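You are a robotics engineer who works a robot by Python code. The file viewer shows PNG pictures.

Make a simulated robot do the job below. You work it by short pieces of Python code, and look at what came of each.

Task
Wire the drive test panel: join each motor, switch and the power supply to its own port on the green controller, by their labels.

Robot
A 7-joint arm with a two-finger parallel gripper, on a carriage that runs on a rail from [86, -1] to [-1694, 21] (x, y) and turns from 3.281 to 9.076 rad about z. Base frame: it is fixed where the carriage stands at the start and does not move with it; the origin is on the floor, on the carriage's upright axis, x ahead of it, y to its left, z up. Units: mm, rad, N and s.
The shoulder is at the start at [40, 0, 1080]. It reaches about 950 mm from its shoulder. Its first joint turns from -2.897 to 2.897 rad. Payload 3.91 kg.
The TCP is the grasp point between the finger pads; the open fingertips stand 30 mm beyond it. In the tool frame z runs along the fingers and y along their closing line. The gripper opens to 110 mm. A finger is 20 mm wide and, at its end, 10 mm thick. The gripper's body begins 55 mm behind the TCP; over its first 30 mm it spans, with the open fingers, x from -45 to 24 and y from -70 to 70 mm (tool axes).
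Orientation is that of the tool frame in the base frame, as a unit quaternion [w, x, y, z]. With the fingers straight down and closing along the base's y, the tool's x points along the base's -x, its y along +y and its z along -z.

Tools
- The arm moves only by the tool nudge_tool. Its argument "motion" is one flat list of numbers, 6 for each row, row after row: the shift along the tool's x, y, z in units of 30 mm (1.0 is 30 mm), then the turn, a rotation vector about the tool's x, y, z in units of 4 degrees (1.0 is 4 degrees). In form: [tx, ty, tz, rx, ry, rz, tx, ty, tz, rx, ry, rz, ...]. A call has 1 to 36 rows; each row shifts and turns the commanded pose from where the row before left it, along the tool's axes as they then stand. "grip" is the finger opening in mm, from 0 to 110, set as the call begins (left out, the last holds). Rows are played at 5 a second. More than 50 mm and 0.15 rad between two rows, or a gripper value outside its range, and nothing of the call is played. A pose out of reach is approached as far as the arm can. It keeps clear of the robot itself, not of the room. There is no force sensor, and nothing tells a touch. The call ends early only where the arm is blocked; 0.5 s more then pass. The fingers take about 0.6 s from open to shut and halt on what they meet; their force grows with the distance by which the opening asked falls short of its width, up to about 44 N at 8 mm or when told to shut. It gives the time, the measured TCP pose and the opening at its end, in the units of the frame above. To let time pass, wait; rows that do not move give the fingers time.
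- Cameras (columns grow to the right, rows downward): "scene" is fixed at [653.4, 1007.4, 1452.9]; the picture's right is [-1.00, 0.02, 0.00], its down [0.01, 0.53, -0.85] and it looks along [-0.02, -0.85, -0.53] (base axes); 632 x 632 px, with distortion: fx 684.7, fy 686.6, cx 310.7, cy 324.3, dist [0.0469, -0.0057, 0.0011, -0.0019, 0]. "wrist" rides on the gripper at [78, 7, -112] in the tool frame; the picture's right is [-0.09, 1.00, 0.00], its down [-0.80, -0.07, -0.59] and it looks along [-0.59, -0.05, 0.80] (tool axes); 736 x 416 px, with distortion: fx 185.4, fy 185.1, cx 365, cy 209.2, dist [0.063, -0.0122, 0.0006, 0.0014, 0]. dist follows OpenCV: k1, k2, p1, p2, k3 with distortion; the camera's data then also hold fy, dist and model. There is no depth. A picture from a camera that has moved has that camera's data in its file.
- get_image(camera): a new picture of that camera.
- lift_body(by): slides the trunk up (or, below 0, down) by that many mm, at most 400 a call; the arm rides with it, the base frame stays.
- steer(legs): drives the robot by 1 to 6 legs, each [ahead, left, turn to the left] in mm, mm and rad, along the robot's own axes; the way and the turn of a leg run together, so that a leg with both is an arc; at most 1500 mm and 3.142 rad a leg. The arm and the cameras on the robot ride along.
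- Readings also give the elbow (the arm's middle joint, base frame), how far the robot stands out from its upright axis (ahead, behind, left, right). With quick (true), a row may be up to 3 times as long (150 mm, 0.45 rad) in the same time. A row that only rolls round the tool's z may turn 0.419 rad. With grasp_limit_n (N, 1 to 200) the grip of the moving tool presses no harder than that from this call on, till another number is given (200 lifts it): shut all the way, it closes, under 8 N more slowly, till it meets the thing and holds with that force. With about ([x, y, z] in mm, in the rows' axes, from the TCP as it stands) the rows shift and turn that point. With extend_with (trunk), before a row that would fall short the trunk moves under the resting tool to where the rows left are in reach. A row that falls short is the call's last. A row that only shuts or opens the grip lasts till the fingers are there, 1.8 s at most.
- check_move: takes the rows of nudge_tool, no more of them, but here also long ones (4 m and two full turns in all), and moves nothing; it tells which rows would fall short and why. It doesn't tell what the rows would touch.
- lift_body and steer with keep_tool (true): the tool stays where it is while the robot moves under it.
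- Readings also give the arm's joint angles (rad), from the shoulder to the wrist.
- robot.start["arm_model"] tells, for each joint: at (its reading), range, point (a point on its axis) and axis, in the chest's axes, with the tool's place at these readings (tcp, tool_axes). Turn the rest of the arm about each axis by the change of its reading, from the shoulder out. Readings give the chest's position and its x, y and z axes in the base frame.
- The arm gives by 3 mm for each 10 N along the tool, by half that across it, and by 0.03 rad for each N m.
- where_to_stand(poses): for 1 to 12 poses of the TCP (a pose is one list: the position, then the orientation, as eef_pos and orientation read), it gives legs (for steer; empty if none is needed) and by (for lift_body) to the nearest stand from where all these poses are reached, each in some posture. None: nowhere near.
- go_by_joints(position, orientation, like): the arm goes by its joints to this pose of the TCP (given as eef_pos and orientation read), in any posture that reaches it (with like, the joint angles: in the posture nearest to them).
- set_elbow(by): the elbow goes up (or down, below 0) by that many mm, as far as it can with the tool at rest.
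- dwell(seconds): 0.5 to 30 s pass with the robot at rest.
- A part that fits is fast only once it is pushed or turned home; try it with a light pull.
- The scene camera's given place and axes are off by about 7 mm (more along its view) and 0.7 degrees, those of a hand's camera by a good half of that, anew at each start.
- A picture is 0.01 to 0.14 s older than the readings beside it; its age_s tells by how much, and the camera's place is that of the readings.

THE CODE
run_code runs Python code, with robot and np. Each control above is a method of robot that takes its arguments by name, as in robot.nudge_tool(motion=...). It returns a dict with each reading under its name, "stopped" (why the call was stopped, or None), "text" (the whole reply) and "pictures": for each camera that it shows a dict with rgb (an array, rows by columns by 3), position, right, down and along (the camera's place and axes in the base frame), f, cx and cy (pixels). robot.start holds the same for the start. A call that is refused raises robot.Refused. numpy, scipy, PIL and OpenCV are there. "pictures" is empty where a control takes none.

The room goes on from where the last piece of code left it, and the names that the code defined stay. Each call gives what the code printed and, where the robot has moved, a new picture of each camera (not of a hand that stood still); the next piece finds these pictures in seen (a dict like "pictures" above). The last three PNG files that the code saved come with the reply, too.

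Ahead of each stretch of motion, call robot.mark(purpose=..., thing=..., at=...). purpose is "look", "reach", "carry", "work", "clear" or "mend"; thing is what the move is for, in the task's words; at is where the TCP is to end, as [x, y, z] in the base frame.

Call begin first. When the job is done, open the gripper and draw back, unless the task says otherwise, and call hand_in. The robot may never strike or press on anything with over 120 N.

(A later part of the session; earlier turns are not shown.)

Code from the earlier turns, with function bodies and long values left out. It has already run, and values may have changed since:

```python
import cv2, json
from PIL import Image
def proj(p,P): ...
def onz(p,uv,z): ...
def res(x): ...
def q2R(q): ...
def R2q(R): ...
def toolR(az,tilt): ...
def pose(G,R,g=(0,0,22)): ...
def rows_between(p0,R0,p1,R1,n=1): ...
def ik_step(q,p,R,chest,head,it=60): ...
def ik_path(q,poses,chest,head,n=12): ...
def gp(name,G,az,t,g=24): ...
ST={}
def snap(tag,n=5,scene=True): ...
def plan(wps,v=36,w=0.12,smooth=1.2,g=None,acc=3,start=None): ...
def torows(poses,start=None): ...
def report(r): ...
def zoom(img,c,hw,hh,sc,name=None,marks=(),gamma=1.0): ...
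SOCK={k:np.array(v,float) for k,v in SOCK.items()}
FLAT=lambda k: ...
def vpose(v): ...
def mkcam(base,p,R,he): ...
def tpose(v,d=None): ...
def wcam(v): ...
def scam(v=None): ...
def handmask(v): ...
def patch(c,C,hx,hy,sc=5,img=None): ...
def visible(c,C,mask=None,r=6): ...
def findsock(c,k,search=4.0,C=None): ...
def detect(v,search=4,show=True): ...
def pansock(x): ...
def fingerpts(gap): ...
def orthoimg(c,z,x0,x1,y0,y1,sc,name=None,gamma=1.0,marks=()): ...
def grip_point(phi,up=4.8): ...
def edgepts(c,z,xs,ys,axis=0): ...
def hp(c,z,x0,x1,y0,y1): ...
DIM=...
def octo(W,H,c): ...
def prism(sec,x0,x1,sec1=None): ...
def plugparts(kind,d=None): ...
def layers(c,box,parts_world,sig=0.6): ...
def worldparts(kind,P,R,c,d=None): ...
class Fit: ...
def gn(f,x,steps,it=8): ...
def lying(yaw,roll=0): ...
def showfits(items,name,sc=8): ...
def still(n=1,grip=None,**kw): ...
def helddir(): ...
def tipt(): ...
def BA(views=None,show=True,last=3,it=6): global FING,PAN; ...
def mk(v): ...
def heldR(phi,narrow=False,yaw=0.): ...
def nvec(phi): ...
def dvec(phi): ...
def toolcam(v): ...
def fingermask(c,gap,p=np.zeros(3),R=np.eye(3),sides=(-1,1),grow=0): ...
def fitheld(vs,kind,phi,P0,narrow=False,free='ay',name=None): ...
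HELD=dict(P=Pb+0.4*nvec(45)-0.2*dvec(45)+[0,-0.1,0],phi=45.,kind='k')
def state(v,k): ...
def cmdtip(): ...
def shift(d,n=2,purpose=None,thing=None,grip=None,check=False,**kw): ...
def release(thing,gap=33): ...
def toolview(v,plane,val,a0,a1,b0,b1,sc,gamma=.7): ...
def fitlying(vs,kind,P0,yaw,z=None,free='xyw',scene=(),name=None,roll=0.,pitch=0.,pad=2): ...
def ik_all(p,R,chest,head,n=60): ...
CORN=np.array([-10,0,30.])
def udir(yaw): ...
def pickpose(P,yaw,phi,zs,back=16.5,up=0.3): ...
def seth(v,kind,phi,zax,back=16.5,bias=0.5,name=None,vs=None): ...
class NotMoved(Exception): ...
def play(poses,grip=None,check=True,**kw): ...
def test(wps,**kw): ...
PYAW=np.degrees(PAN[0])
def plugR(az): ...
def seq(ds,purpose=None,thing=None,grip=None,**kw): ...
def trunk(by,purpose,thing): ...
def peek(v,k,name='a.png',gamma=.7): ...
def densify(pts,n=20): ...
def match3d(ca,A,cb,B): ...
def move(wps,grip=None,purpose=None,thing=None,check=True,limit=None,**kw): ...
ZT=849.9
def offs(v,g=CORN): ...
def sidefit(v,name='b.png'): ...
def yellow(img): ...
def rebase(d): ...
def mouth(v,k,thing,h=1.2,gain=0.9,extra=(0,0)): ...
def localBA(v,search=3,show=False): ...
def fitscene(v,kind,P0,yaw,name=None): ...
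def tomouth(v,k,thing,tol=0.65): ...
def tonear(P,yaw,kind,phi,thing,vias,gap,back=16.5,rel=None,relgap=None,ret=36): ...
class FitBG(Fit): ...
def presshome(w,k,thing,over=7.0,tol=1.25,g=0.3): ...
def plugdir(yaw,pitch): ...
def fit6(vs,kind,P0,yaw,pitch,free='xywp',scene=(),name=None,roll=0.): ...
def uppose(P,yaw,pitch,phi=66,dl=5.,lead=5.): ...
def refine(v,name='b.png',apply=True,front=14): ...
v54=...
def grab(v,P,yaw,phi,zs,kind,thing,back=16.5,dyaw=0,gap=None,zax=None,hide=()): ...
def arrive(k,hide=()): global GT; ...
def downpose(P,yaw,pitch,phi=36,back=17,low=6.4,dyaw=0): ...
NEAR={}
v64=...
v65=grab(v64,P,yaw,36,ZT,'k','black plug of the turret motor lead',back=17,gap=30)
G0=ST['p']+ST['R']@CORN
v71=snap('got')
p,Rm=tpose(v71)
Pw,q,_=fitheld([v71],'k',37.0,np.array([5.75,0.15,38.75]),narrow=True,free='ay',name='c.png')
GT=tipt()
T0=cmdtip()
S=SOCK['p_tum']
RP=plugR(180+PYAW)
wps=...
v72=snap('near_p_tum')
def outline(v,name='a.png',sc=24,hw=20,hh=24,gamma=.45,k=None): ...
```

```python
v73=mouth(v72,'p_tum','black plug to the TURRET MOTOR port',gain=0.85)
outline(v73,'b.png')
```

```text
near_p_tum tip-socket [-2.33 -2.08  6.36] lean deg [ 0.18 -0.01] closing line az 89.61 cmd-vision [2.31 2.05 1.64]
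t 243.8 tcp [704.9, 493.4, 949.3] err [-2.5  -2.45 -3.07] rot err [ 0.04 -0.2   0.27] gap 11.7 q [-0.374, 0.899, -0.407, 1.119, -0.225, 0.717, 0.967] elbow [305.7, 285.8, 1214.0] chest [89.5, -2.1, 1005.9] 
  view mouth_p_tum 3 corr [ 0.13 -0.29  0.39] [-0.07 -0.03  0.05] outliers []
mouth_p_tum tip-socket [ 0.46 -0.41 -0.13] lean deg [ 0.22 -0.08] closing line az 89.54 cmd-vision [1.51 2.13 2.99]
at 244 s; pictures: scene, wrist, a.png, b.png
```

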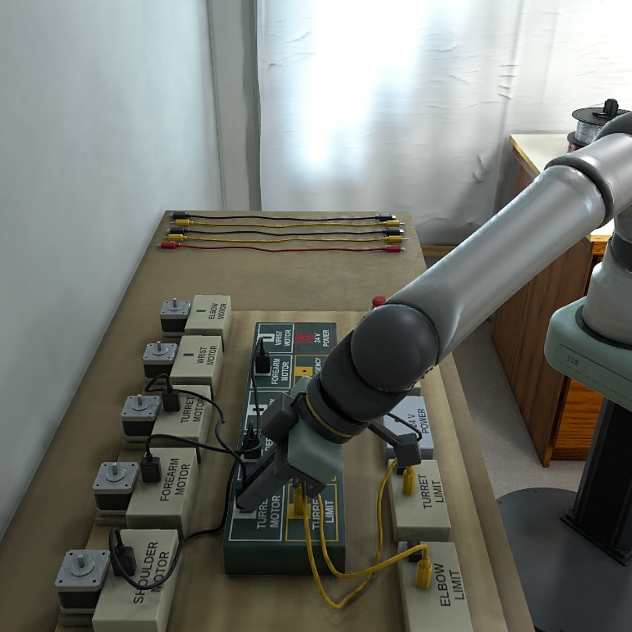

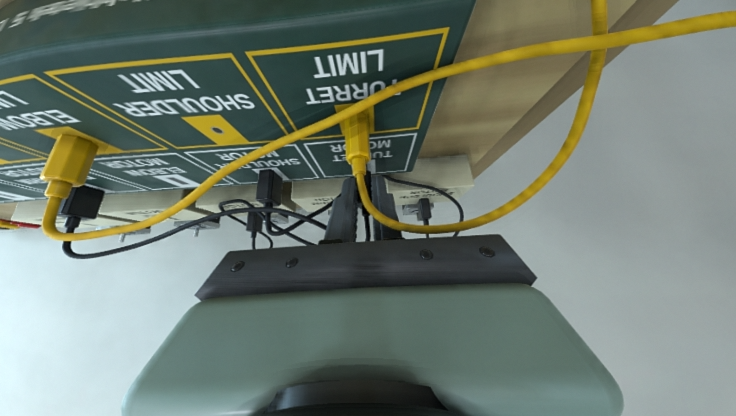

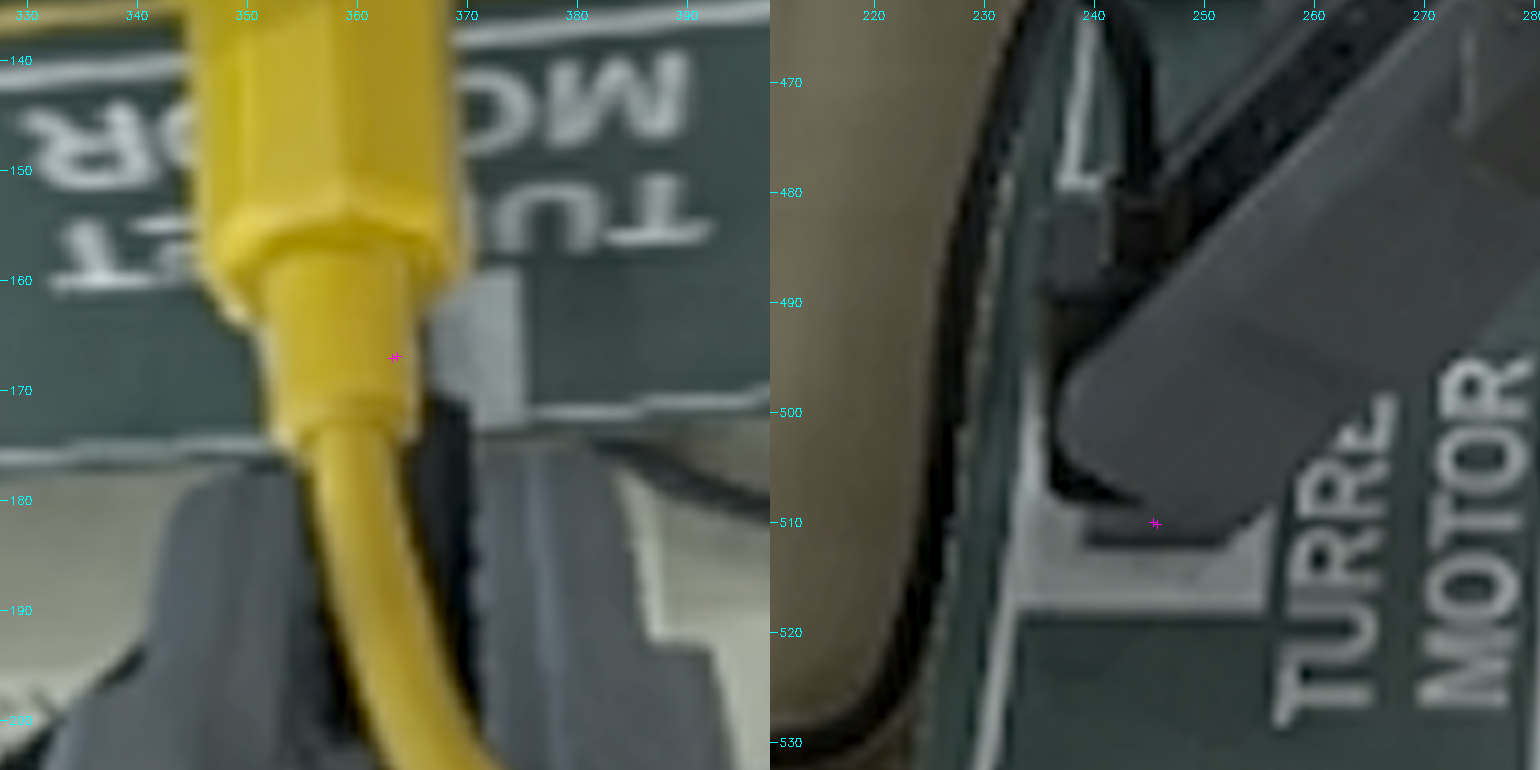

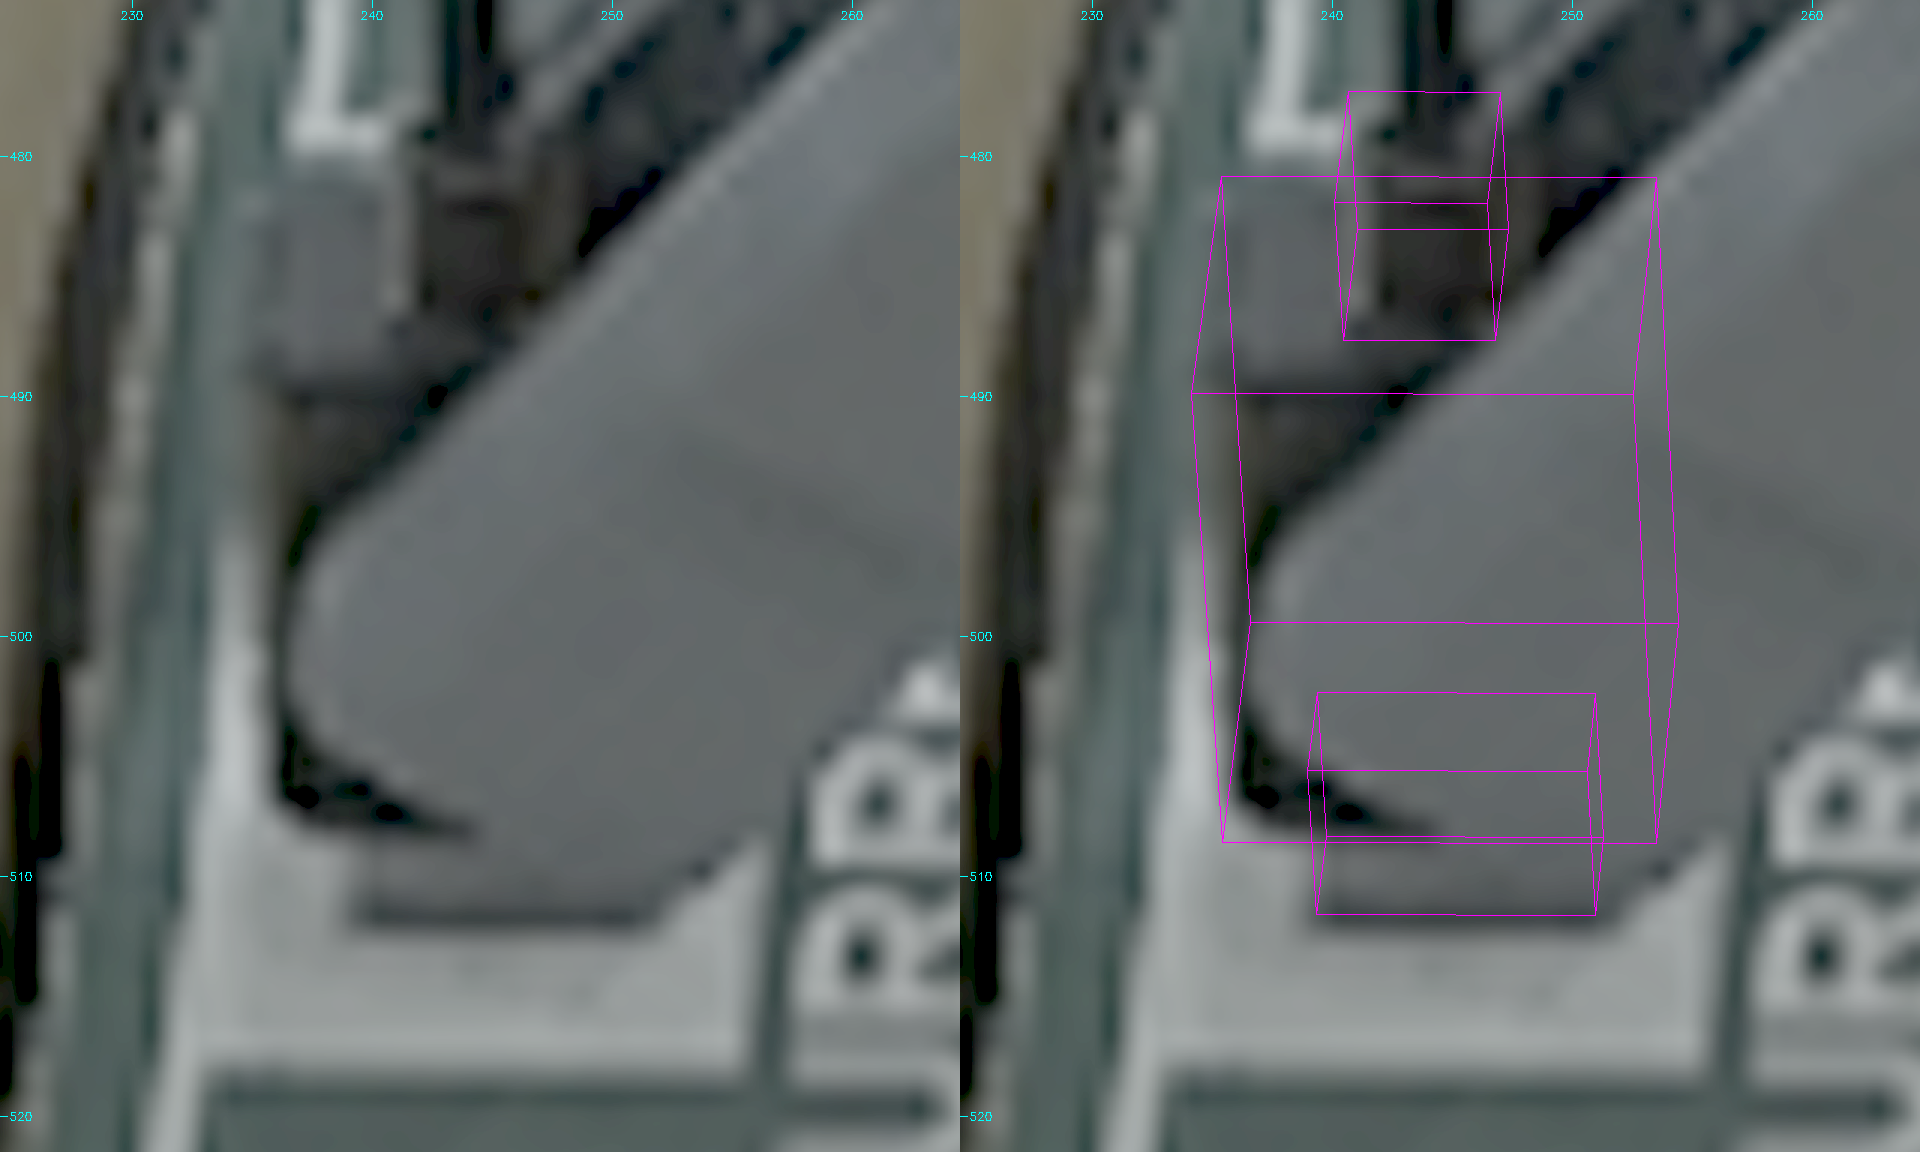

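```python
v74=presshome(v73,'p_tum','the black plug in the TURRET MOTOR port',over=8,g=0.3)
outline(v74,'b.png')
```

```text
t 244.7 tcp [705.8, 493.4, 947.4] err [-1.47 -2.58  0.9 ] rot err [-0.07 -0.34  0.23] gap 11.7 q [-0.375, 0.904, -0.408, 1.119, -0.227, 0.714, 0.97] elbow [301.9, 288.2, 1211.8] chest [89.1, -2.4, 1006.0] 
  view half_p_tum 3 corr [ 0.34 -0.26  0.73] [-0.    0.05 -0.24] outliers ['p_elm']
half_p_tum tip-socket [ 0.77 -0.39 -2.02] lean deg [ 0.35 -0.11] closing line az 89.28 cmd-vision [ 1.07  2.23 -0.98]
t 246.8 tcp [706.3, 494.3, 941.3] err [-0.97 -1.68 -4.1 ] rot err [-0.14  0.17  0.09] gap 11.7 q [-0.374, 0.913, -0.407, 1.115, -0.223, 0.716, 0.97] elbow [309.8, 286.4, 1208.6] chest [89.5, -2.2, 1005.7] 
  view pull_p_tum 2 corr [-0.02  0.03  0.12] [-0.05 -0.03  0.14] outliers []
pull_p_tum tip-socket [ 0.34 -0.38 -8.65] lean deg [-0.07 -0.34] closing line az 89.46 cmd-vision [1.5  2.22 4.55]
depth 8.65 (home 8.3), shift in grip 0.07, pull 1.6 mm
at 247 s; pictures: scene, wrist, a.png, b.png
```

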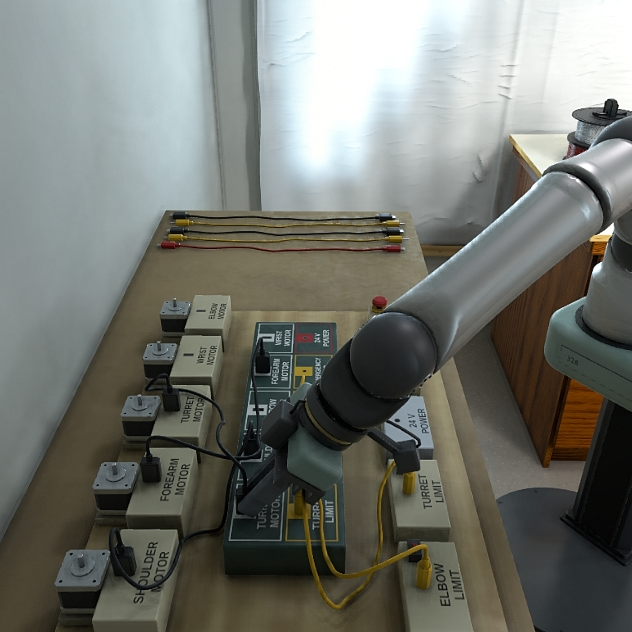

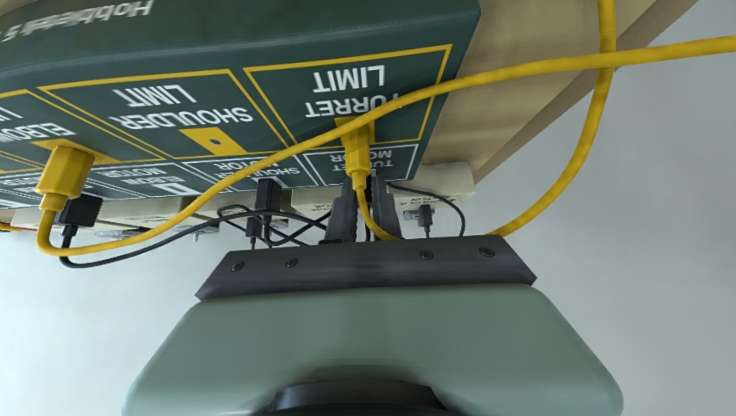

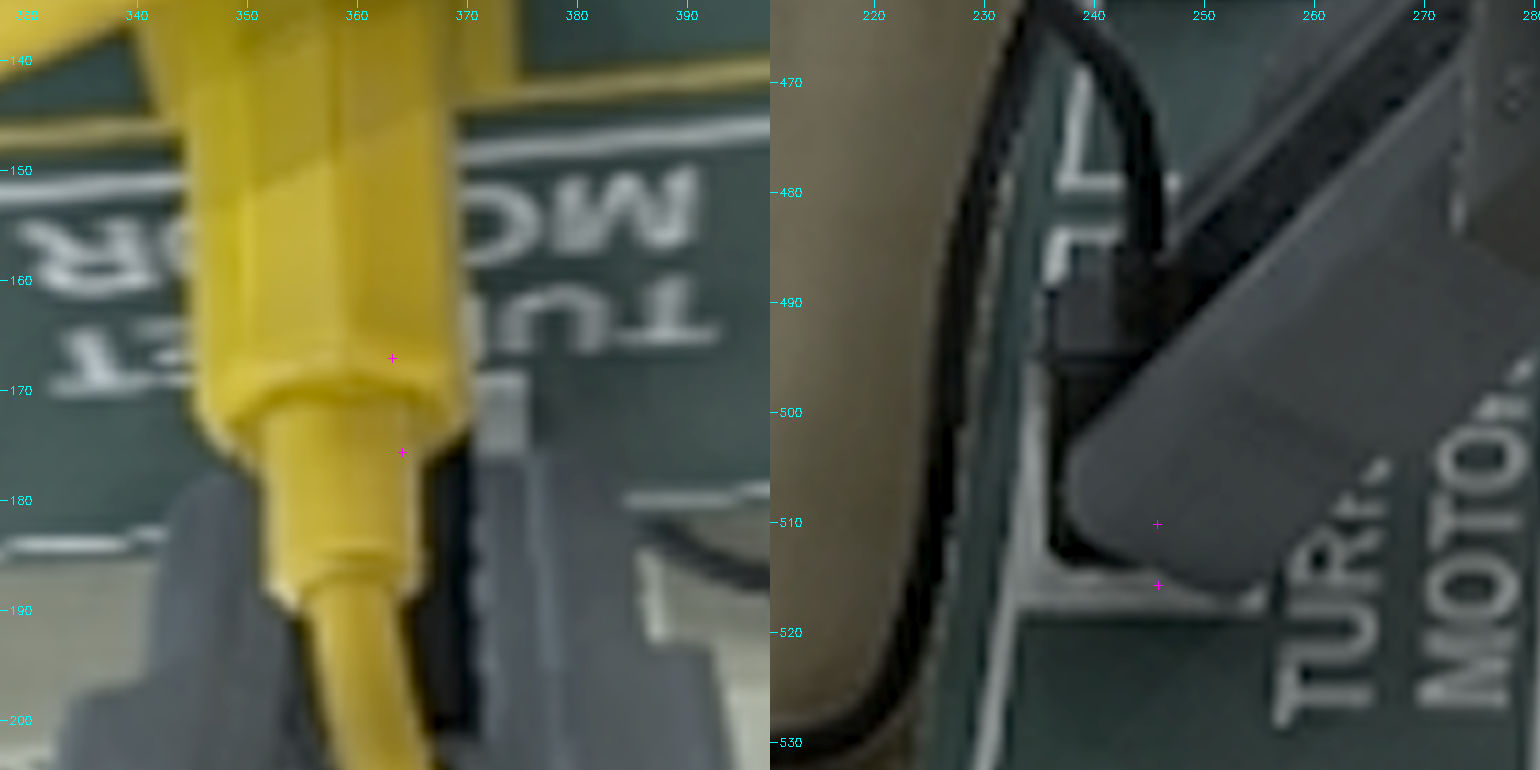

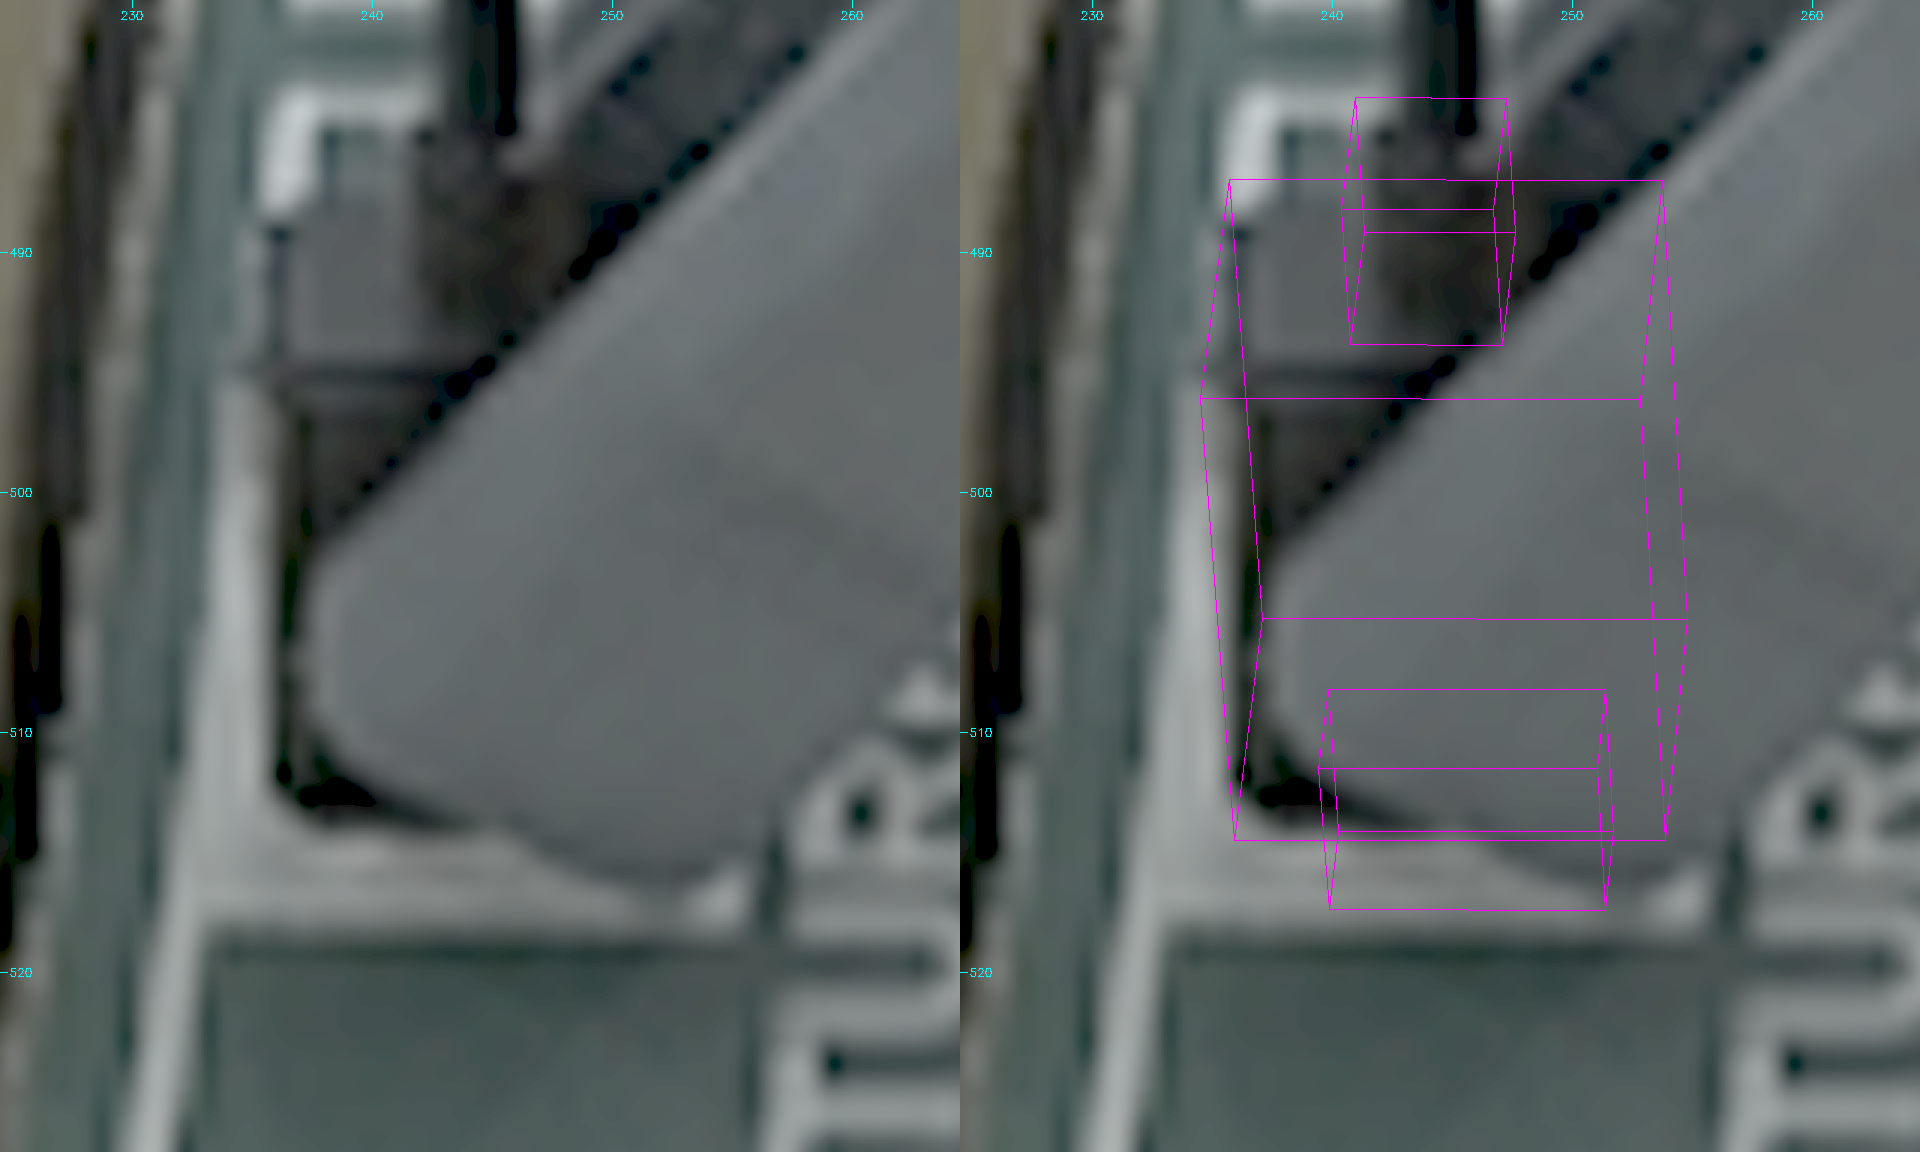

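```python
kind,P,yaw=NEAR['L4']
P,yaw=fitlying([v64,v65,v54],kind,P,yaw,name='b.png')
vias=[(np.array([668,475,1040.]),toolR(180,-28)),(np.array([590,250,1070.]),toolR(182,2)),(np.array([515,-30,1010.]),toolR(183,36))]
v75,P,yaw=tonear(P,yaw,'r',36,'red plug of the power lead',vias,25,back=17,rel='black plug in the TURRET MOTOR port',relgap=25,ret=40)
```

```text
front [ 473.24 -248.28  856.3 ] yaw 178.5 pitch 0.0 roll 0.0 rms 0.95
t 247.4 tcp [706.8, 494.4, 944.0] err [-0.47 -1.58 -1.4 ] rot err [-0.25  0.02  0.05] gap 24.4 q [-0.37, 0.915, -0.405, 1.105, -0.222, 0.724, 0.967] elbow [307.2, 287.1, 1210.4] chest [89.6, -2.1, 1005.9] 
t 253.6 tcp [509.1, -250.0, 896.6] err [-2.52 -0.69 -3.32] rot err [-0.12 -0.25  0.06] gap 24.4 q [0.812, 0.932, -0.473, 1.388, -0.112, 1.7, -0.578] elbow [437.2, -49.3, 1203.5] chest [89.6, -2.1, 1005.9] 
front [ 473.4  -247.92  856.3 ] yaw 178.2 pitch 0.0 roll 0.0 rms 0.91
at 254 s; pictures: scene, wrist, b.png, a.png
```

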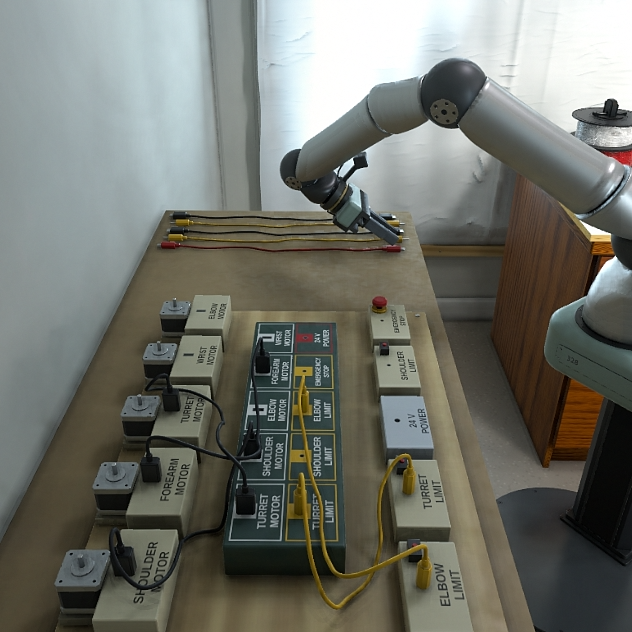

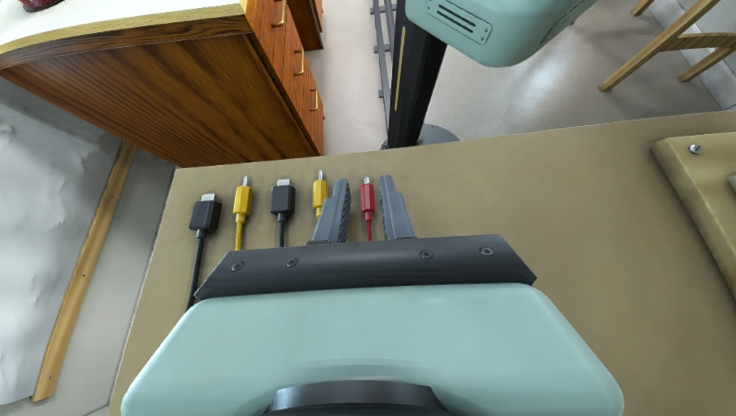

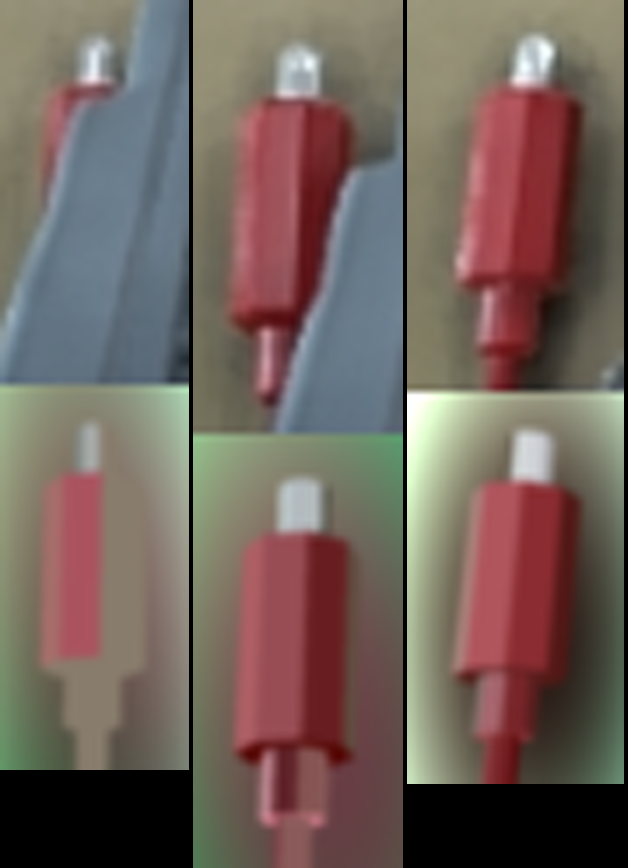

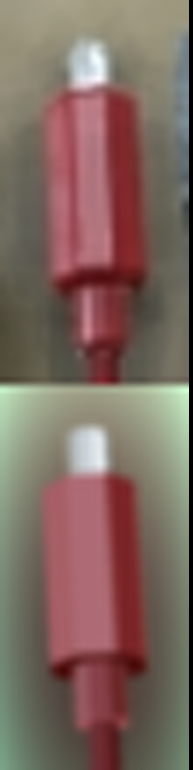

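```python
v76=grab(v75,P,yaw,36,ZT,'r','red plug of the power lead',back=17)
print(HELD)
GT=tipt(); T0=cmdtip(); S=SOCK['p_24v']; RP=plugR(180); print(T0)
wps=[(T0+[6,0,65],toolR(179,50),24),((518,-247,1000),toolR(180,18)),((582,-244,1115),toolR(180,-15)),((620,-210,1203),toolR(182,-34)),((655,-20,1135),toolR(182,-36)),(S+[0,-25,95],toolR(180,-36)),(S+[0,0,35],RP),(S+[0,0,7],RP,12)]
print(test(wps,v=42,w=0.135))
assert abs(HELD['P'][2]-38.5)<2.5
move(wps,v=42,w=0.135,purpose='carry',thing='red plug to the 24 V POWER port')
v77=arrive('p_24v')
```

```text
t 255.0 tcp [507.5, -250.6, 876.3] err [-2.8  -1.89 -0.79] rot err [-0.12 -0.15 -0.18] gap 24.4 q [0.819, 0.967, -0.464, 1.386, -0.096, 1.67, -0.562] elbow [445.8, -54.5, 1194.6] chest [89.6, -2.1, 1005.9] 
t 255.6 tcp [507.5, -250.7, 876.3] err [-2.8  -1.99 -0.79] rot err [-0.12 -0.15 -0.18] gap 11.8 q [0.819, 0.967, -0.464, 1.386, -0.096, 1.67, -0.562] elbow [445.8, -54.5, 1194.6] chest [89.6, -2.1, 1005.9] 
corner z 850.4 delta 6.16 phi 36.2 front [ 4.8   0.26 39.78] ahead of corner 16.6 1.35
{'P': array([ 5.08,  0.27, 39.53]), 'phi': np.float64(36.20648446311259), 'kind': 'r', 'narrow': False}
[ 466.37 -247.05  858.  ]
every row is in reach
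t 262.2 tcp [640.5, 157.1, 954.7] err [-2.85 -1.62 -2.53] rot err [-0.29 -0.16  0.15] gap 11.8 q [0.084, 0.305, -0.253, 2.096, -0.703, 0.19, 0.986] elbow [255.0, 93.5, 1354.3] chest [89.6, -2.2, 1005.9] 
  view near_p_24v 4 corr [ 0.63  0.27 -0.77] [ 0.1  -0.05 -0.03] outliers ['p_24v']
refine h 0.68 delta 7.23 front [ 5.33  0.12 38.71] cost [7. 6. 5. 4. 3. 2. 1. 0. 0. 1. 2. 4. 7.]
near_p_24v tip-socket [-2.59 -0.78  4.01] lean deg [ 0.18 -0.21] closing line az 90.03 cmd-vision [1.92 0.65 3.51]
at 262 s; pictures: scene, wrist, c.png, b.png, a.png
```

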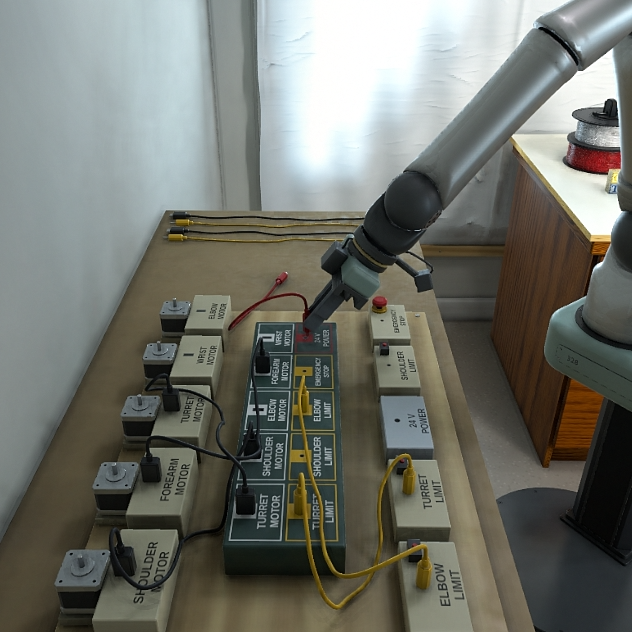

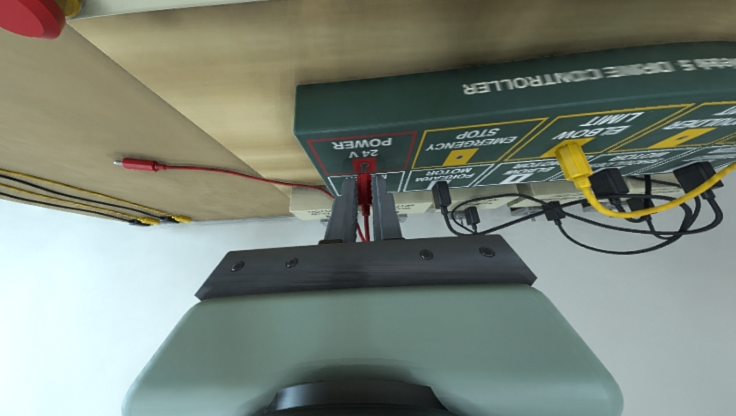

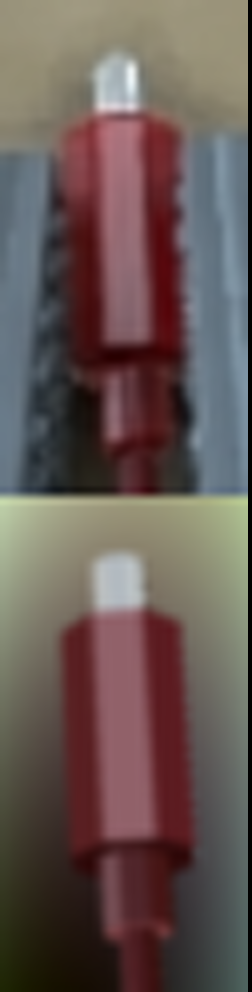

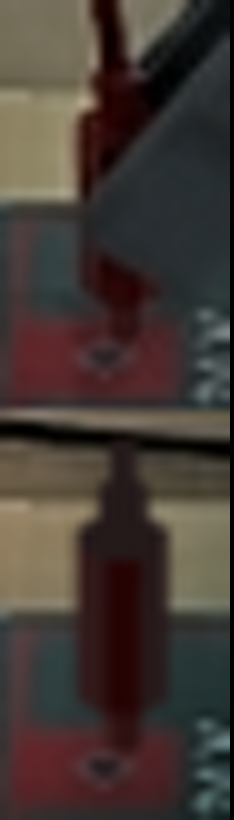

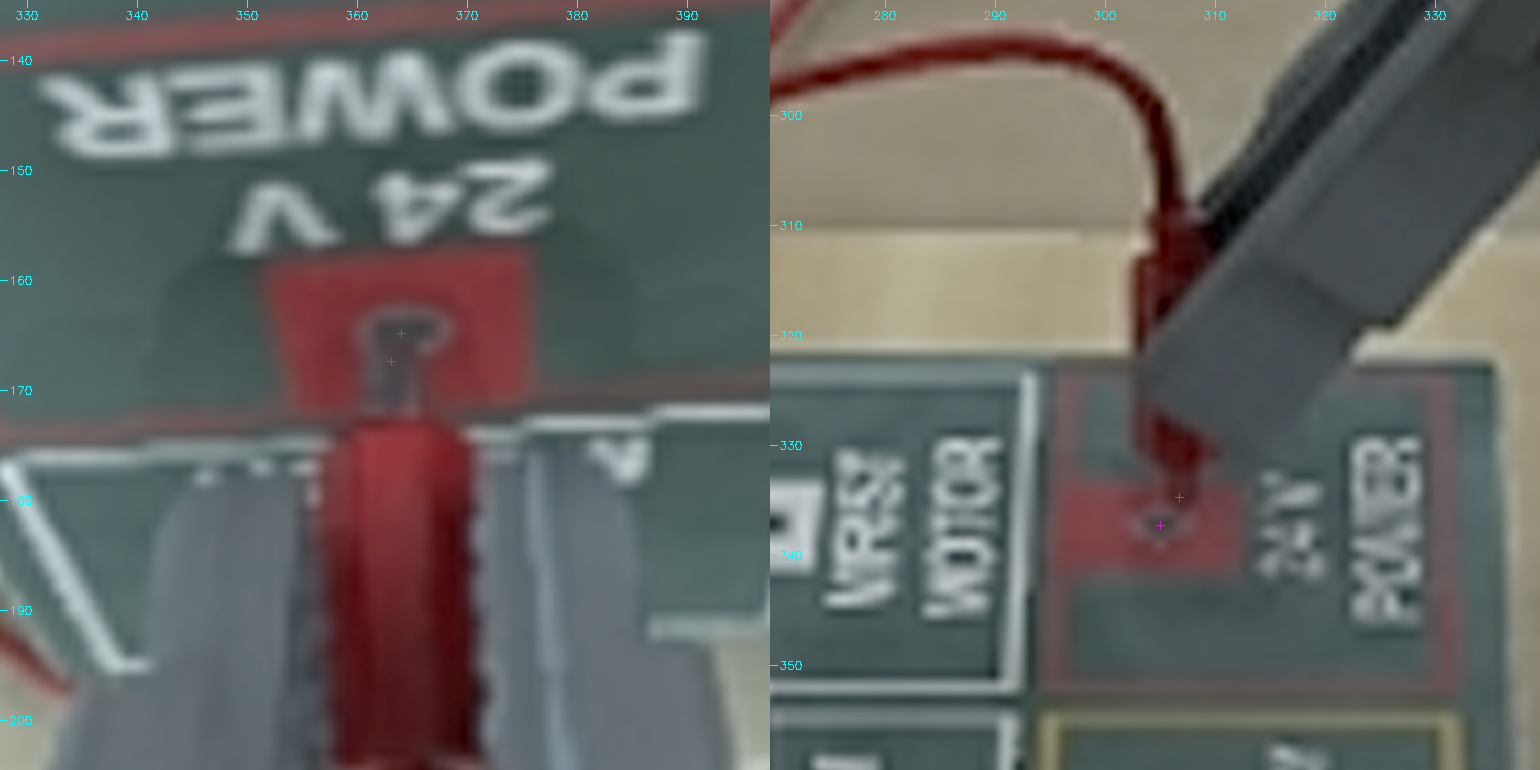

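```python
v78=mouth(v77,'p_24v','red plug to the 24 V POWER port',h=1.4,gain=0.85)
outline(v78,'b.png')
```

```text
near_p_24v tip-socket [-2.59 -0.78  4.01] lean deg [ 0.18 -0.21] closing line az 90.03 cmd-vision [1.92 0.65 3.51]
t 262.8 tcp [644.1, 159.3, 952.9] err [-1.45 -0.09 -1.73] rot err [-0.29 -0.16  0.15] gap 11.8 q [0.082, 0.318, -0.255, 2.087, -0.702, 0.187, 0.988] elbow [256.2, 95.6, 1354.6] chest [89.8, -2.1, 1005.9] 
  view mouth_p_24v 3 corr [ 0.01 -0.7  -1.03] [-0.09 -0.   -0.1 ] outliers []
mouth_p_24v tip-socket [0.28 0.33 1.66] lean deg [ 0.13 -0.29] closing line az 90.00 cmd-vision [1.22 0.19 3.23]
at 263 s; pictures: scene, wrist, a.png, b.png
```

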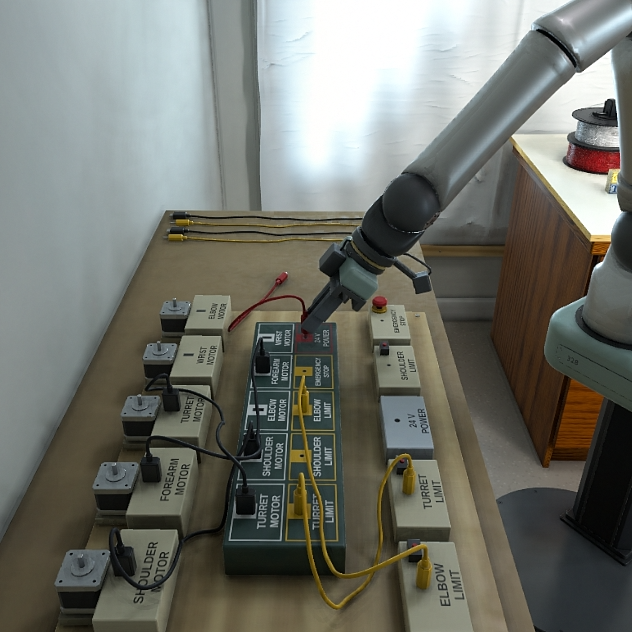

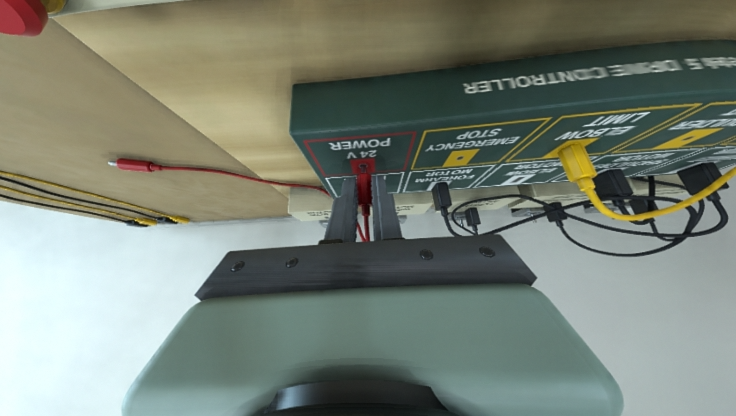

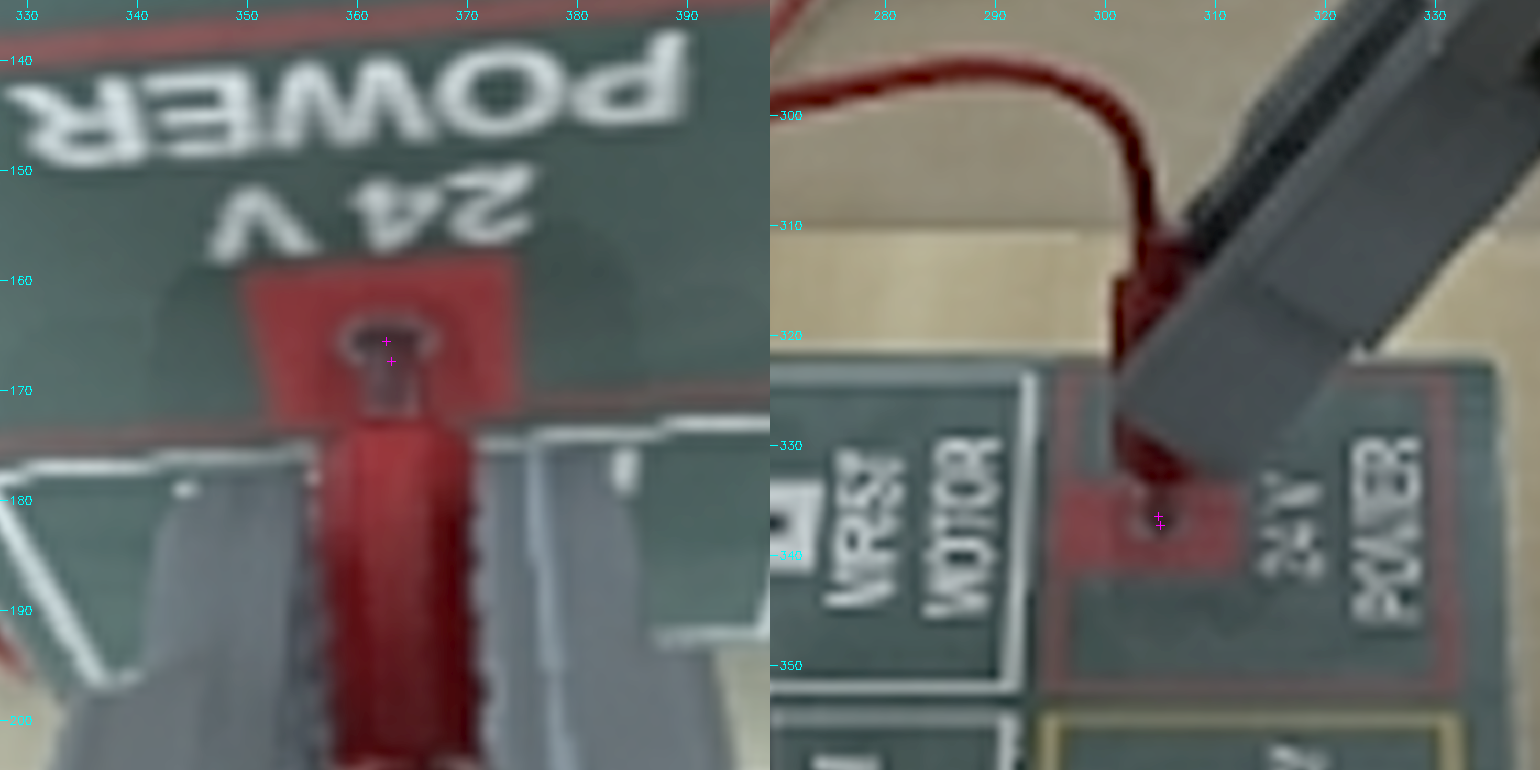

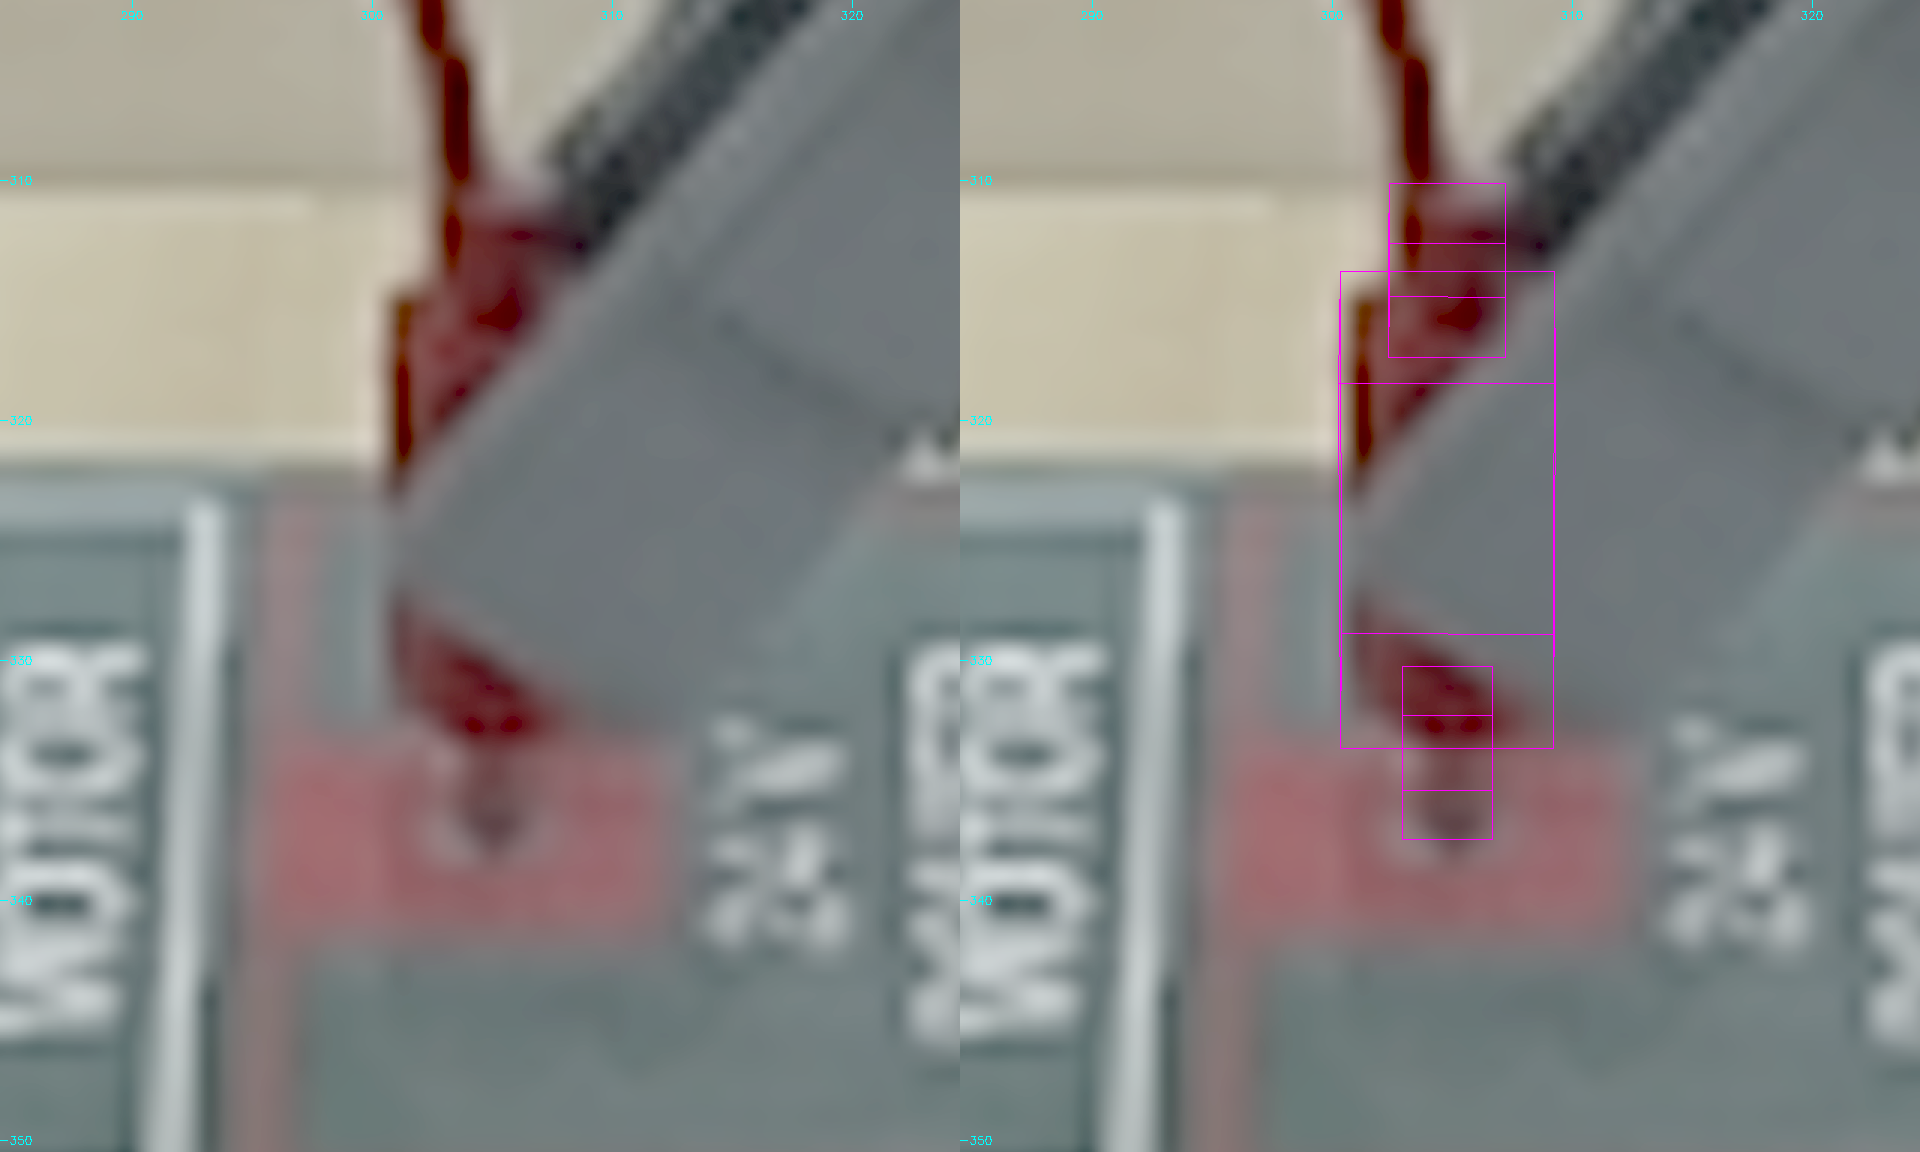

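```python
v79=presshome(v78,'p_24v','the red plug in the 24 V POWER port',over=7.5,g=0)
Pf=onz(scam(v79),(285.5,274.5),ZT+6.4)[0]; print(Pf)
Pf,yf=fitlying([v77,v78],'r',Pf,250,scene=[v79],name='b.png')
```

```text
t 263.9 tcp [643.5, 157.3, 946.4] err [-2.05 -2.09 -0.57] rot err [ 0.04 -0.52  0.25] gap 11.8 q [0.058, 0.328, -0.288, 2.098, -0.721, 0.159, 1.012] elbow [257.3, 98.0, 1352.5] chest [89.2, -2.1, 1006.0] 
  view half_p_24v 3 corr [0.36 0.96 0.23] [ 0.03  0.   -0.05] outliers []
half_p_24v tip-socket [ 0.54 -0.03 -2.6 ] lean deg [ 0.51 -0.03] closing line az 90.19 cmd-vision [ 0.97  0.57 -0.16]
t 265.8 tcp [643.5, 157.7, 942.2] err [-2.05 -1.69 -3.57] rot err [-0.14  0.1   0.07] gap 11.8 q [0.061, 0.337, -0.284, 2.098, -0.716, 0.157, 1.007] elbow [264.0, 101.1, 1352.3] chest [89.9, -2.0, 1005.6] 
  view pull_p_24v 3 corr [-0.01  0.25  0.08] [-0.1  -0.03 -0.03] outliers []
pull_p_24v tip-socket [-0.37 -0.31 -7.82] lean deg [-0.04 -0.2 ] closing line az 90.03 cmd-vision [1.88 0.86 3.85]
depth 7.82 (home 8.4), shift in grip -0.54, pull 0.6 mm
[ 700.08 -135.73  856.3 ]
front [ 702.93 -133.95  856.3 ] yaw 247.9 pitch 0.0 roll 0.0 rms 0.77
at 266 s; pictures: scene, wrist, a.png, b.png
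```

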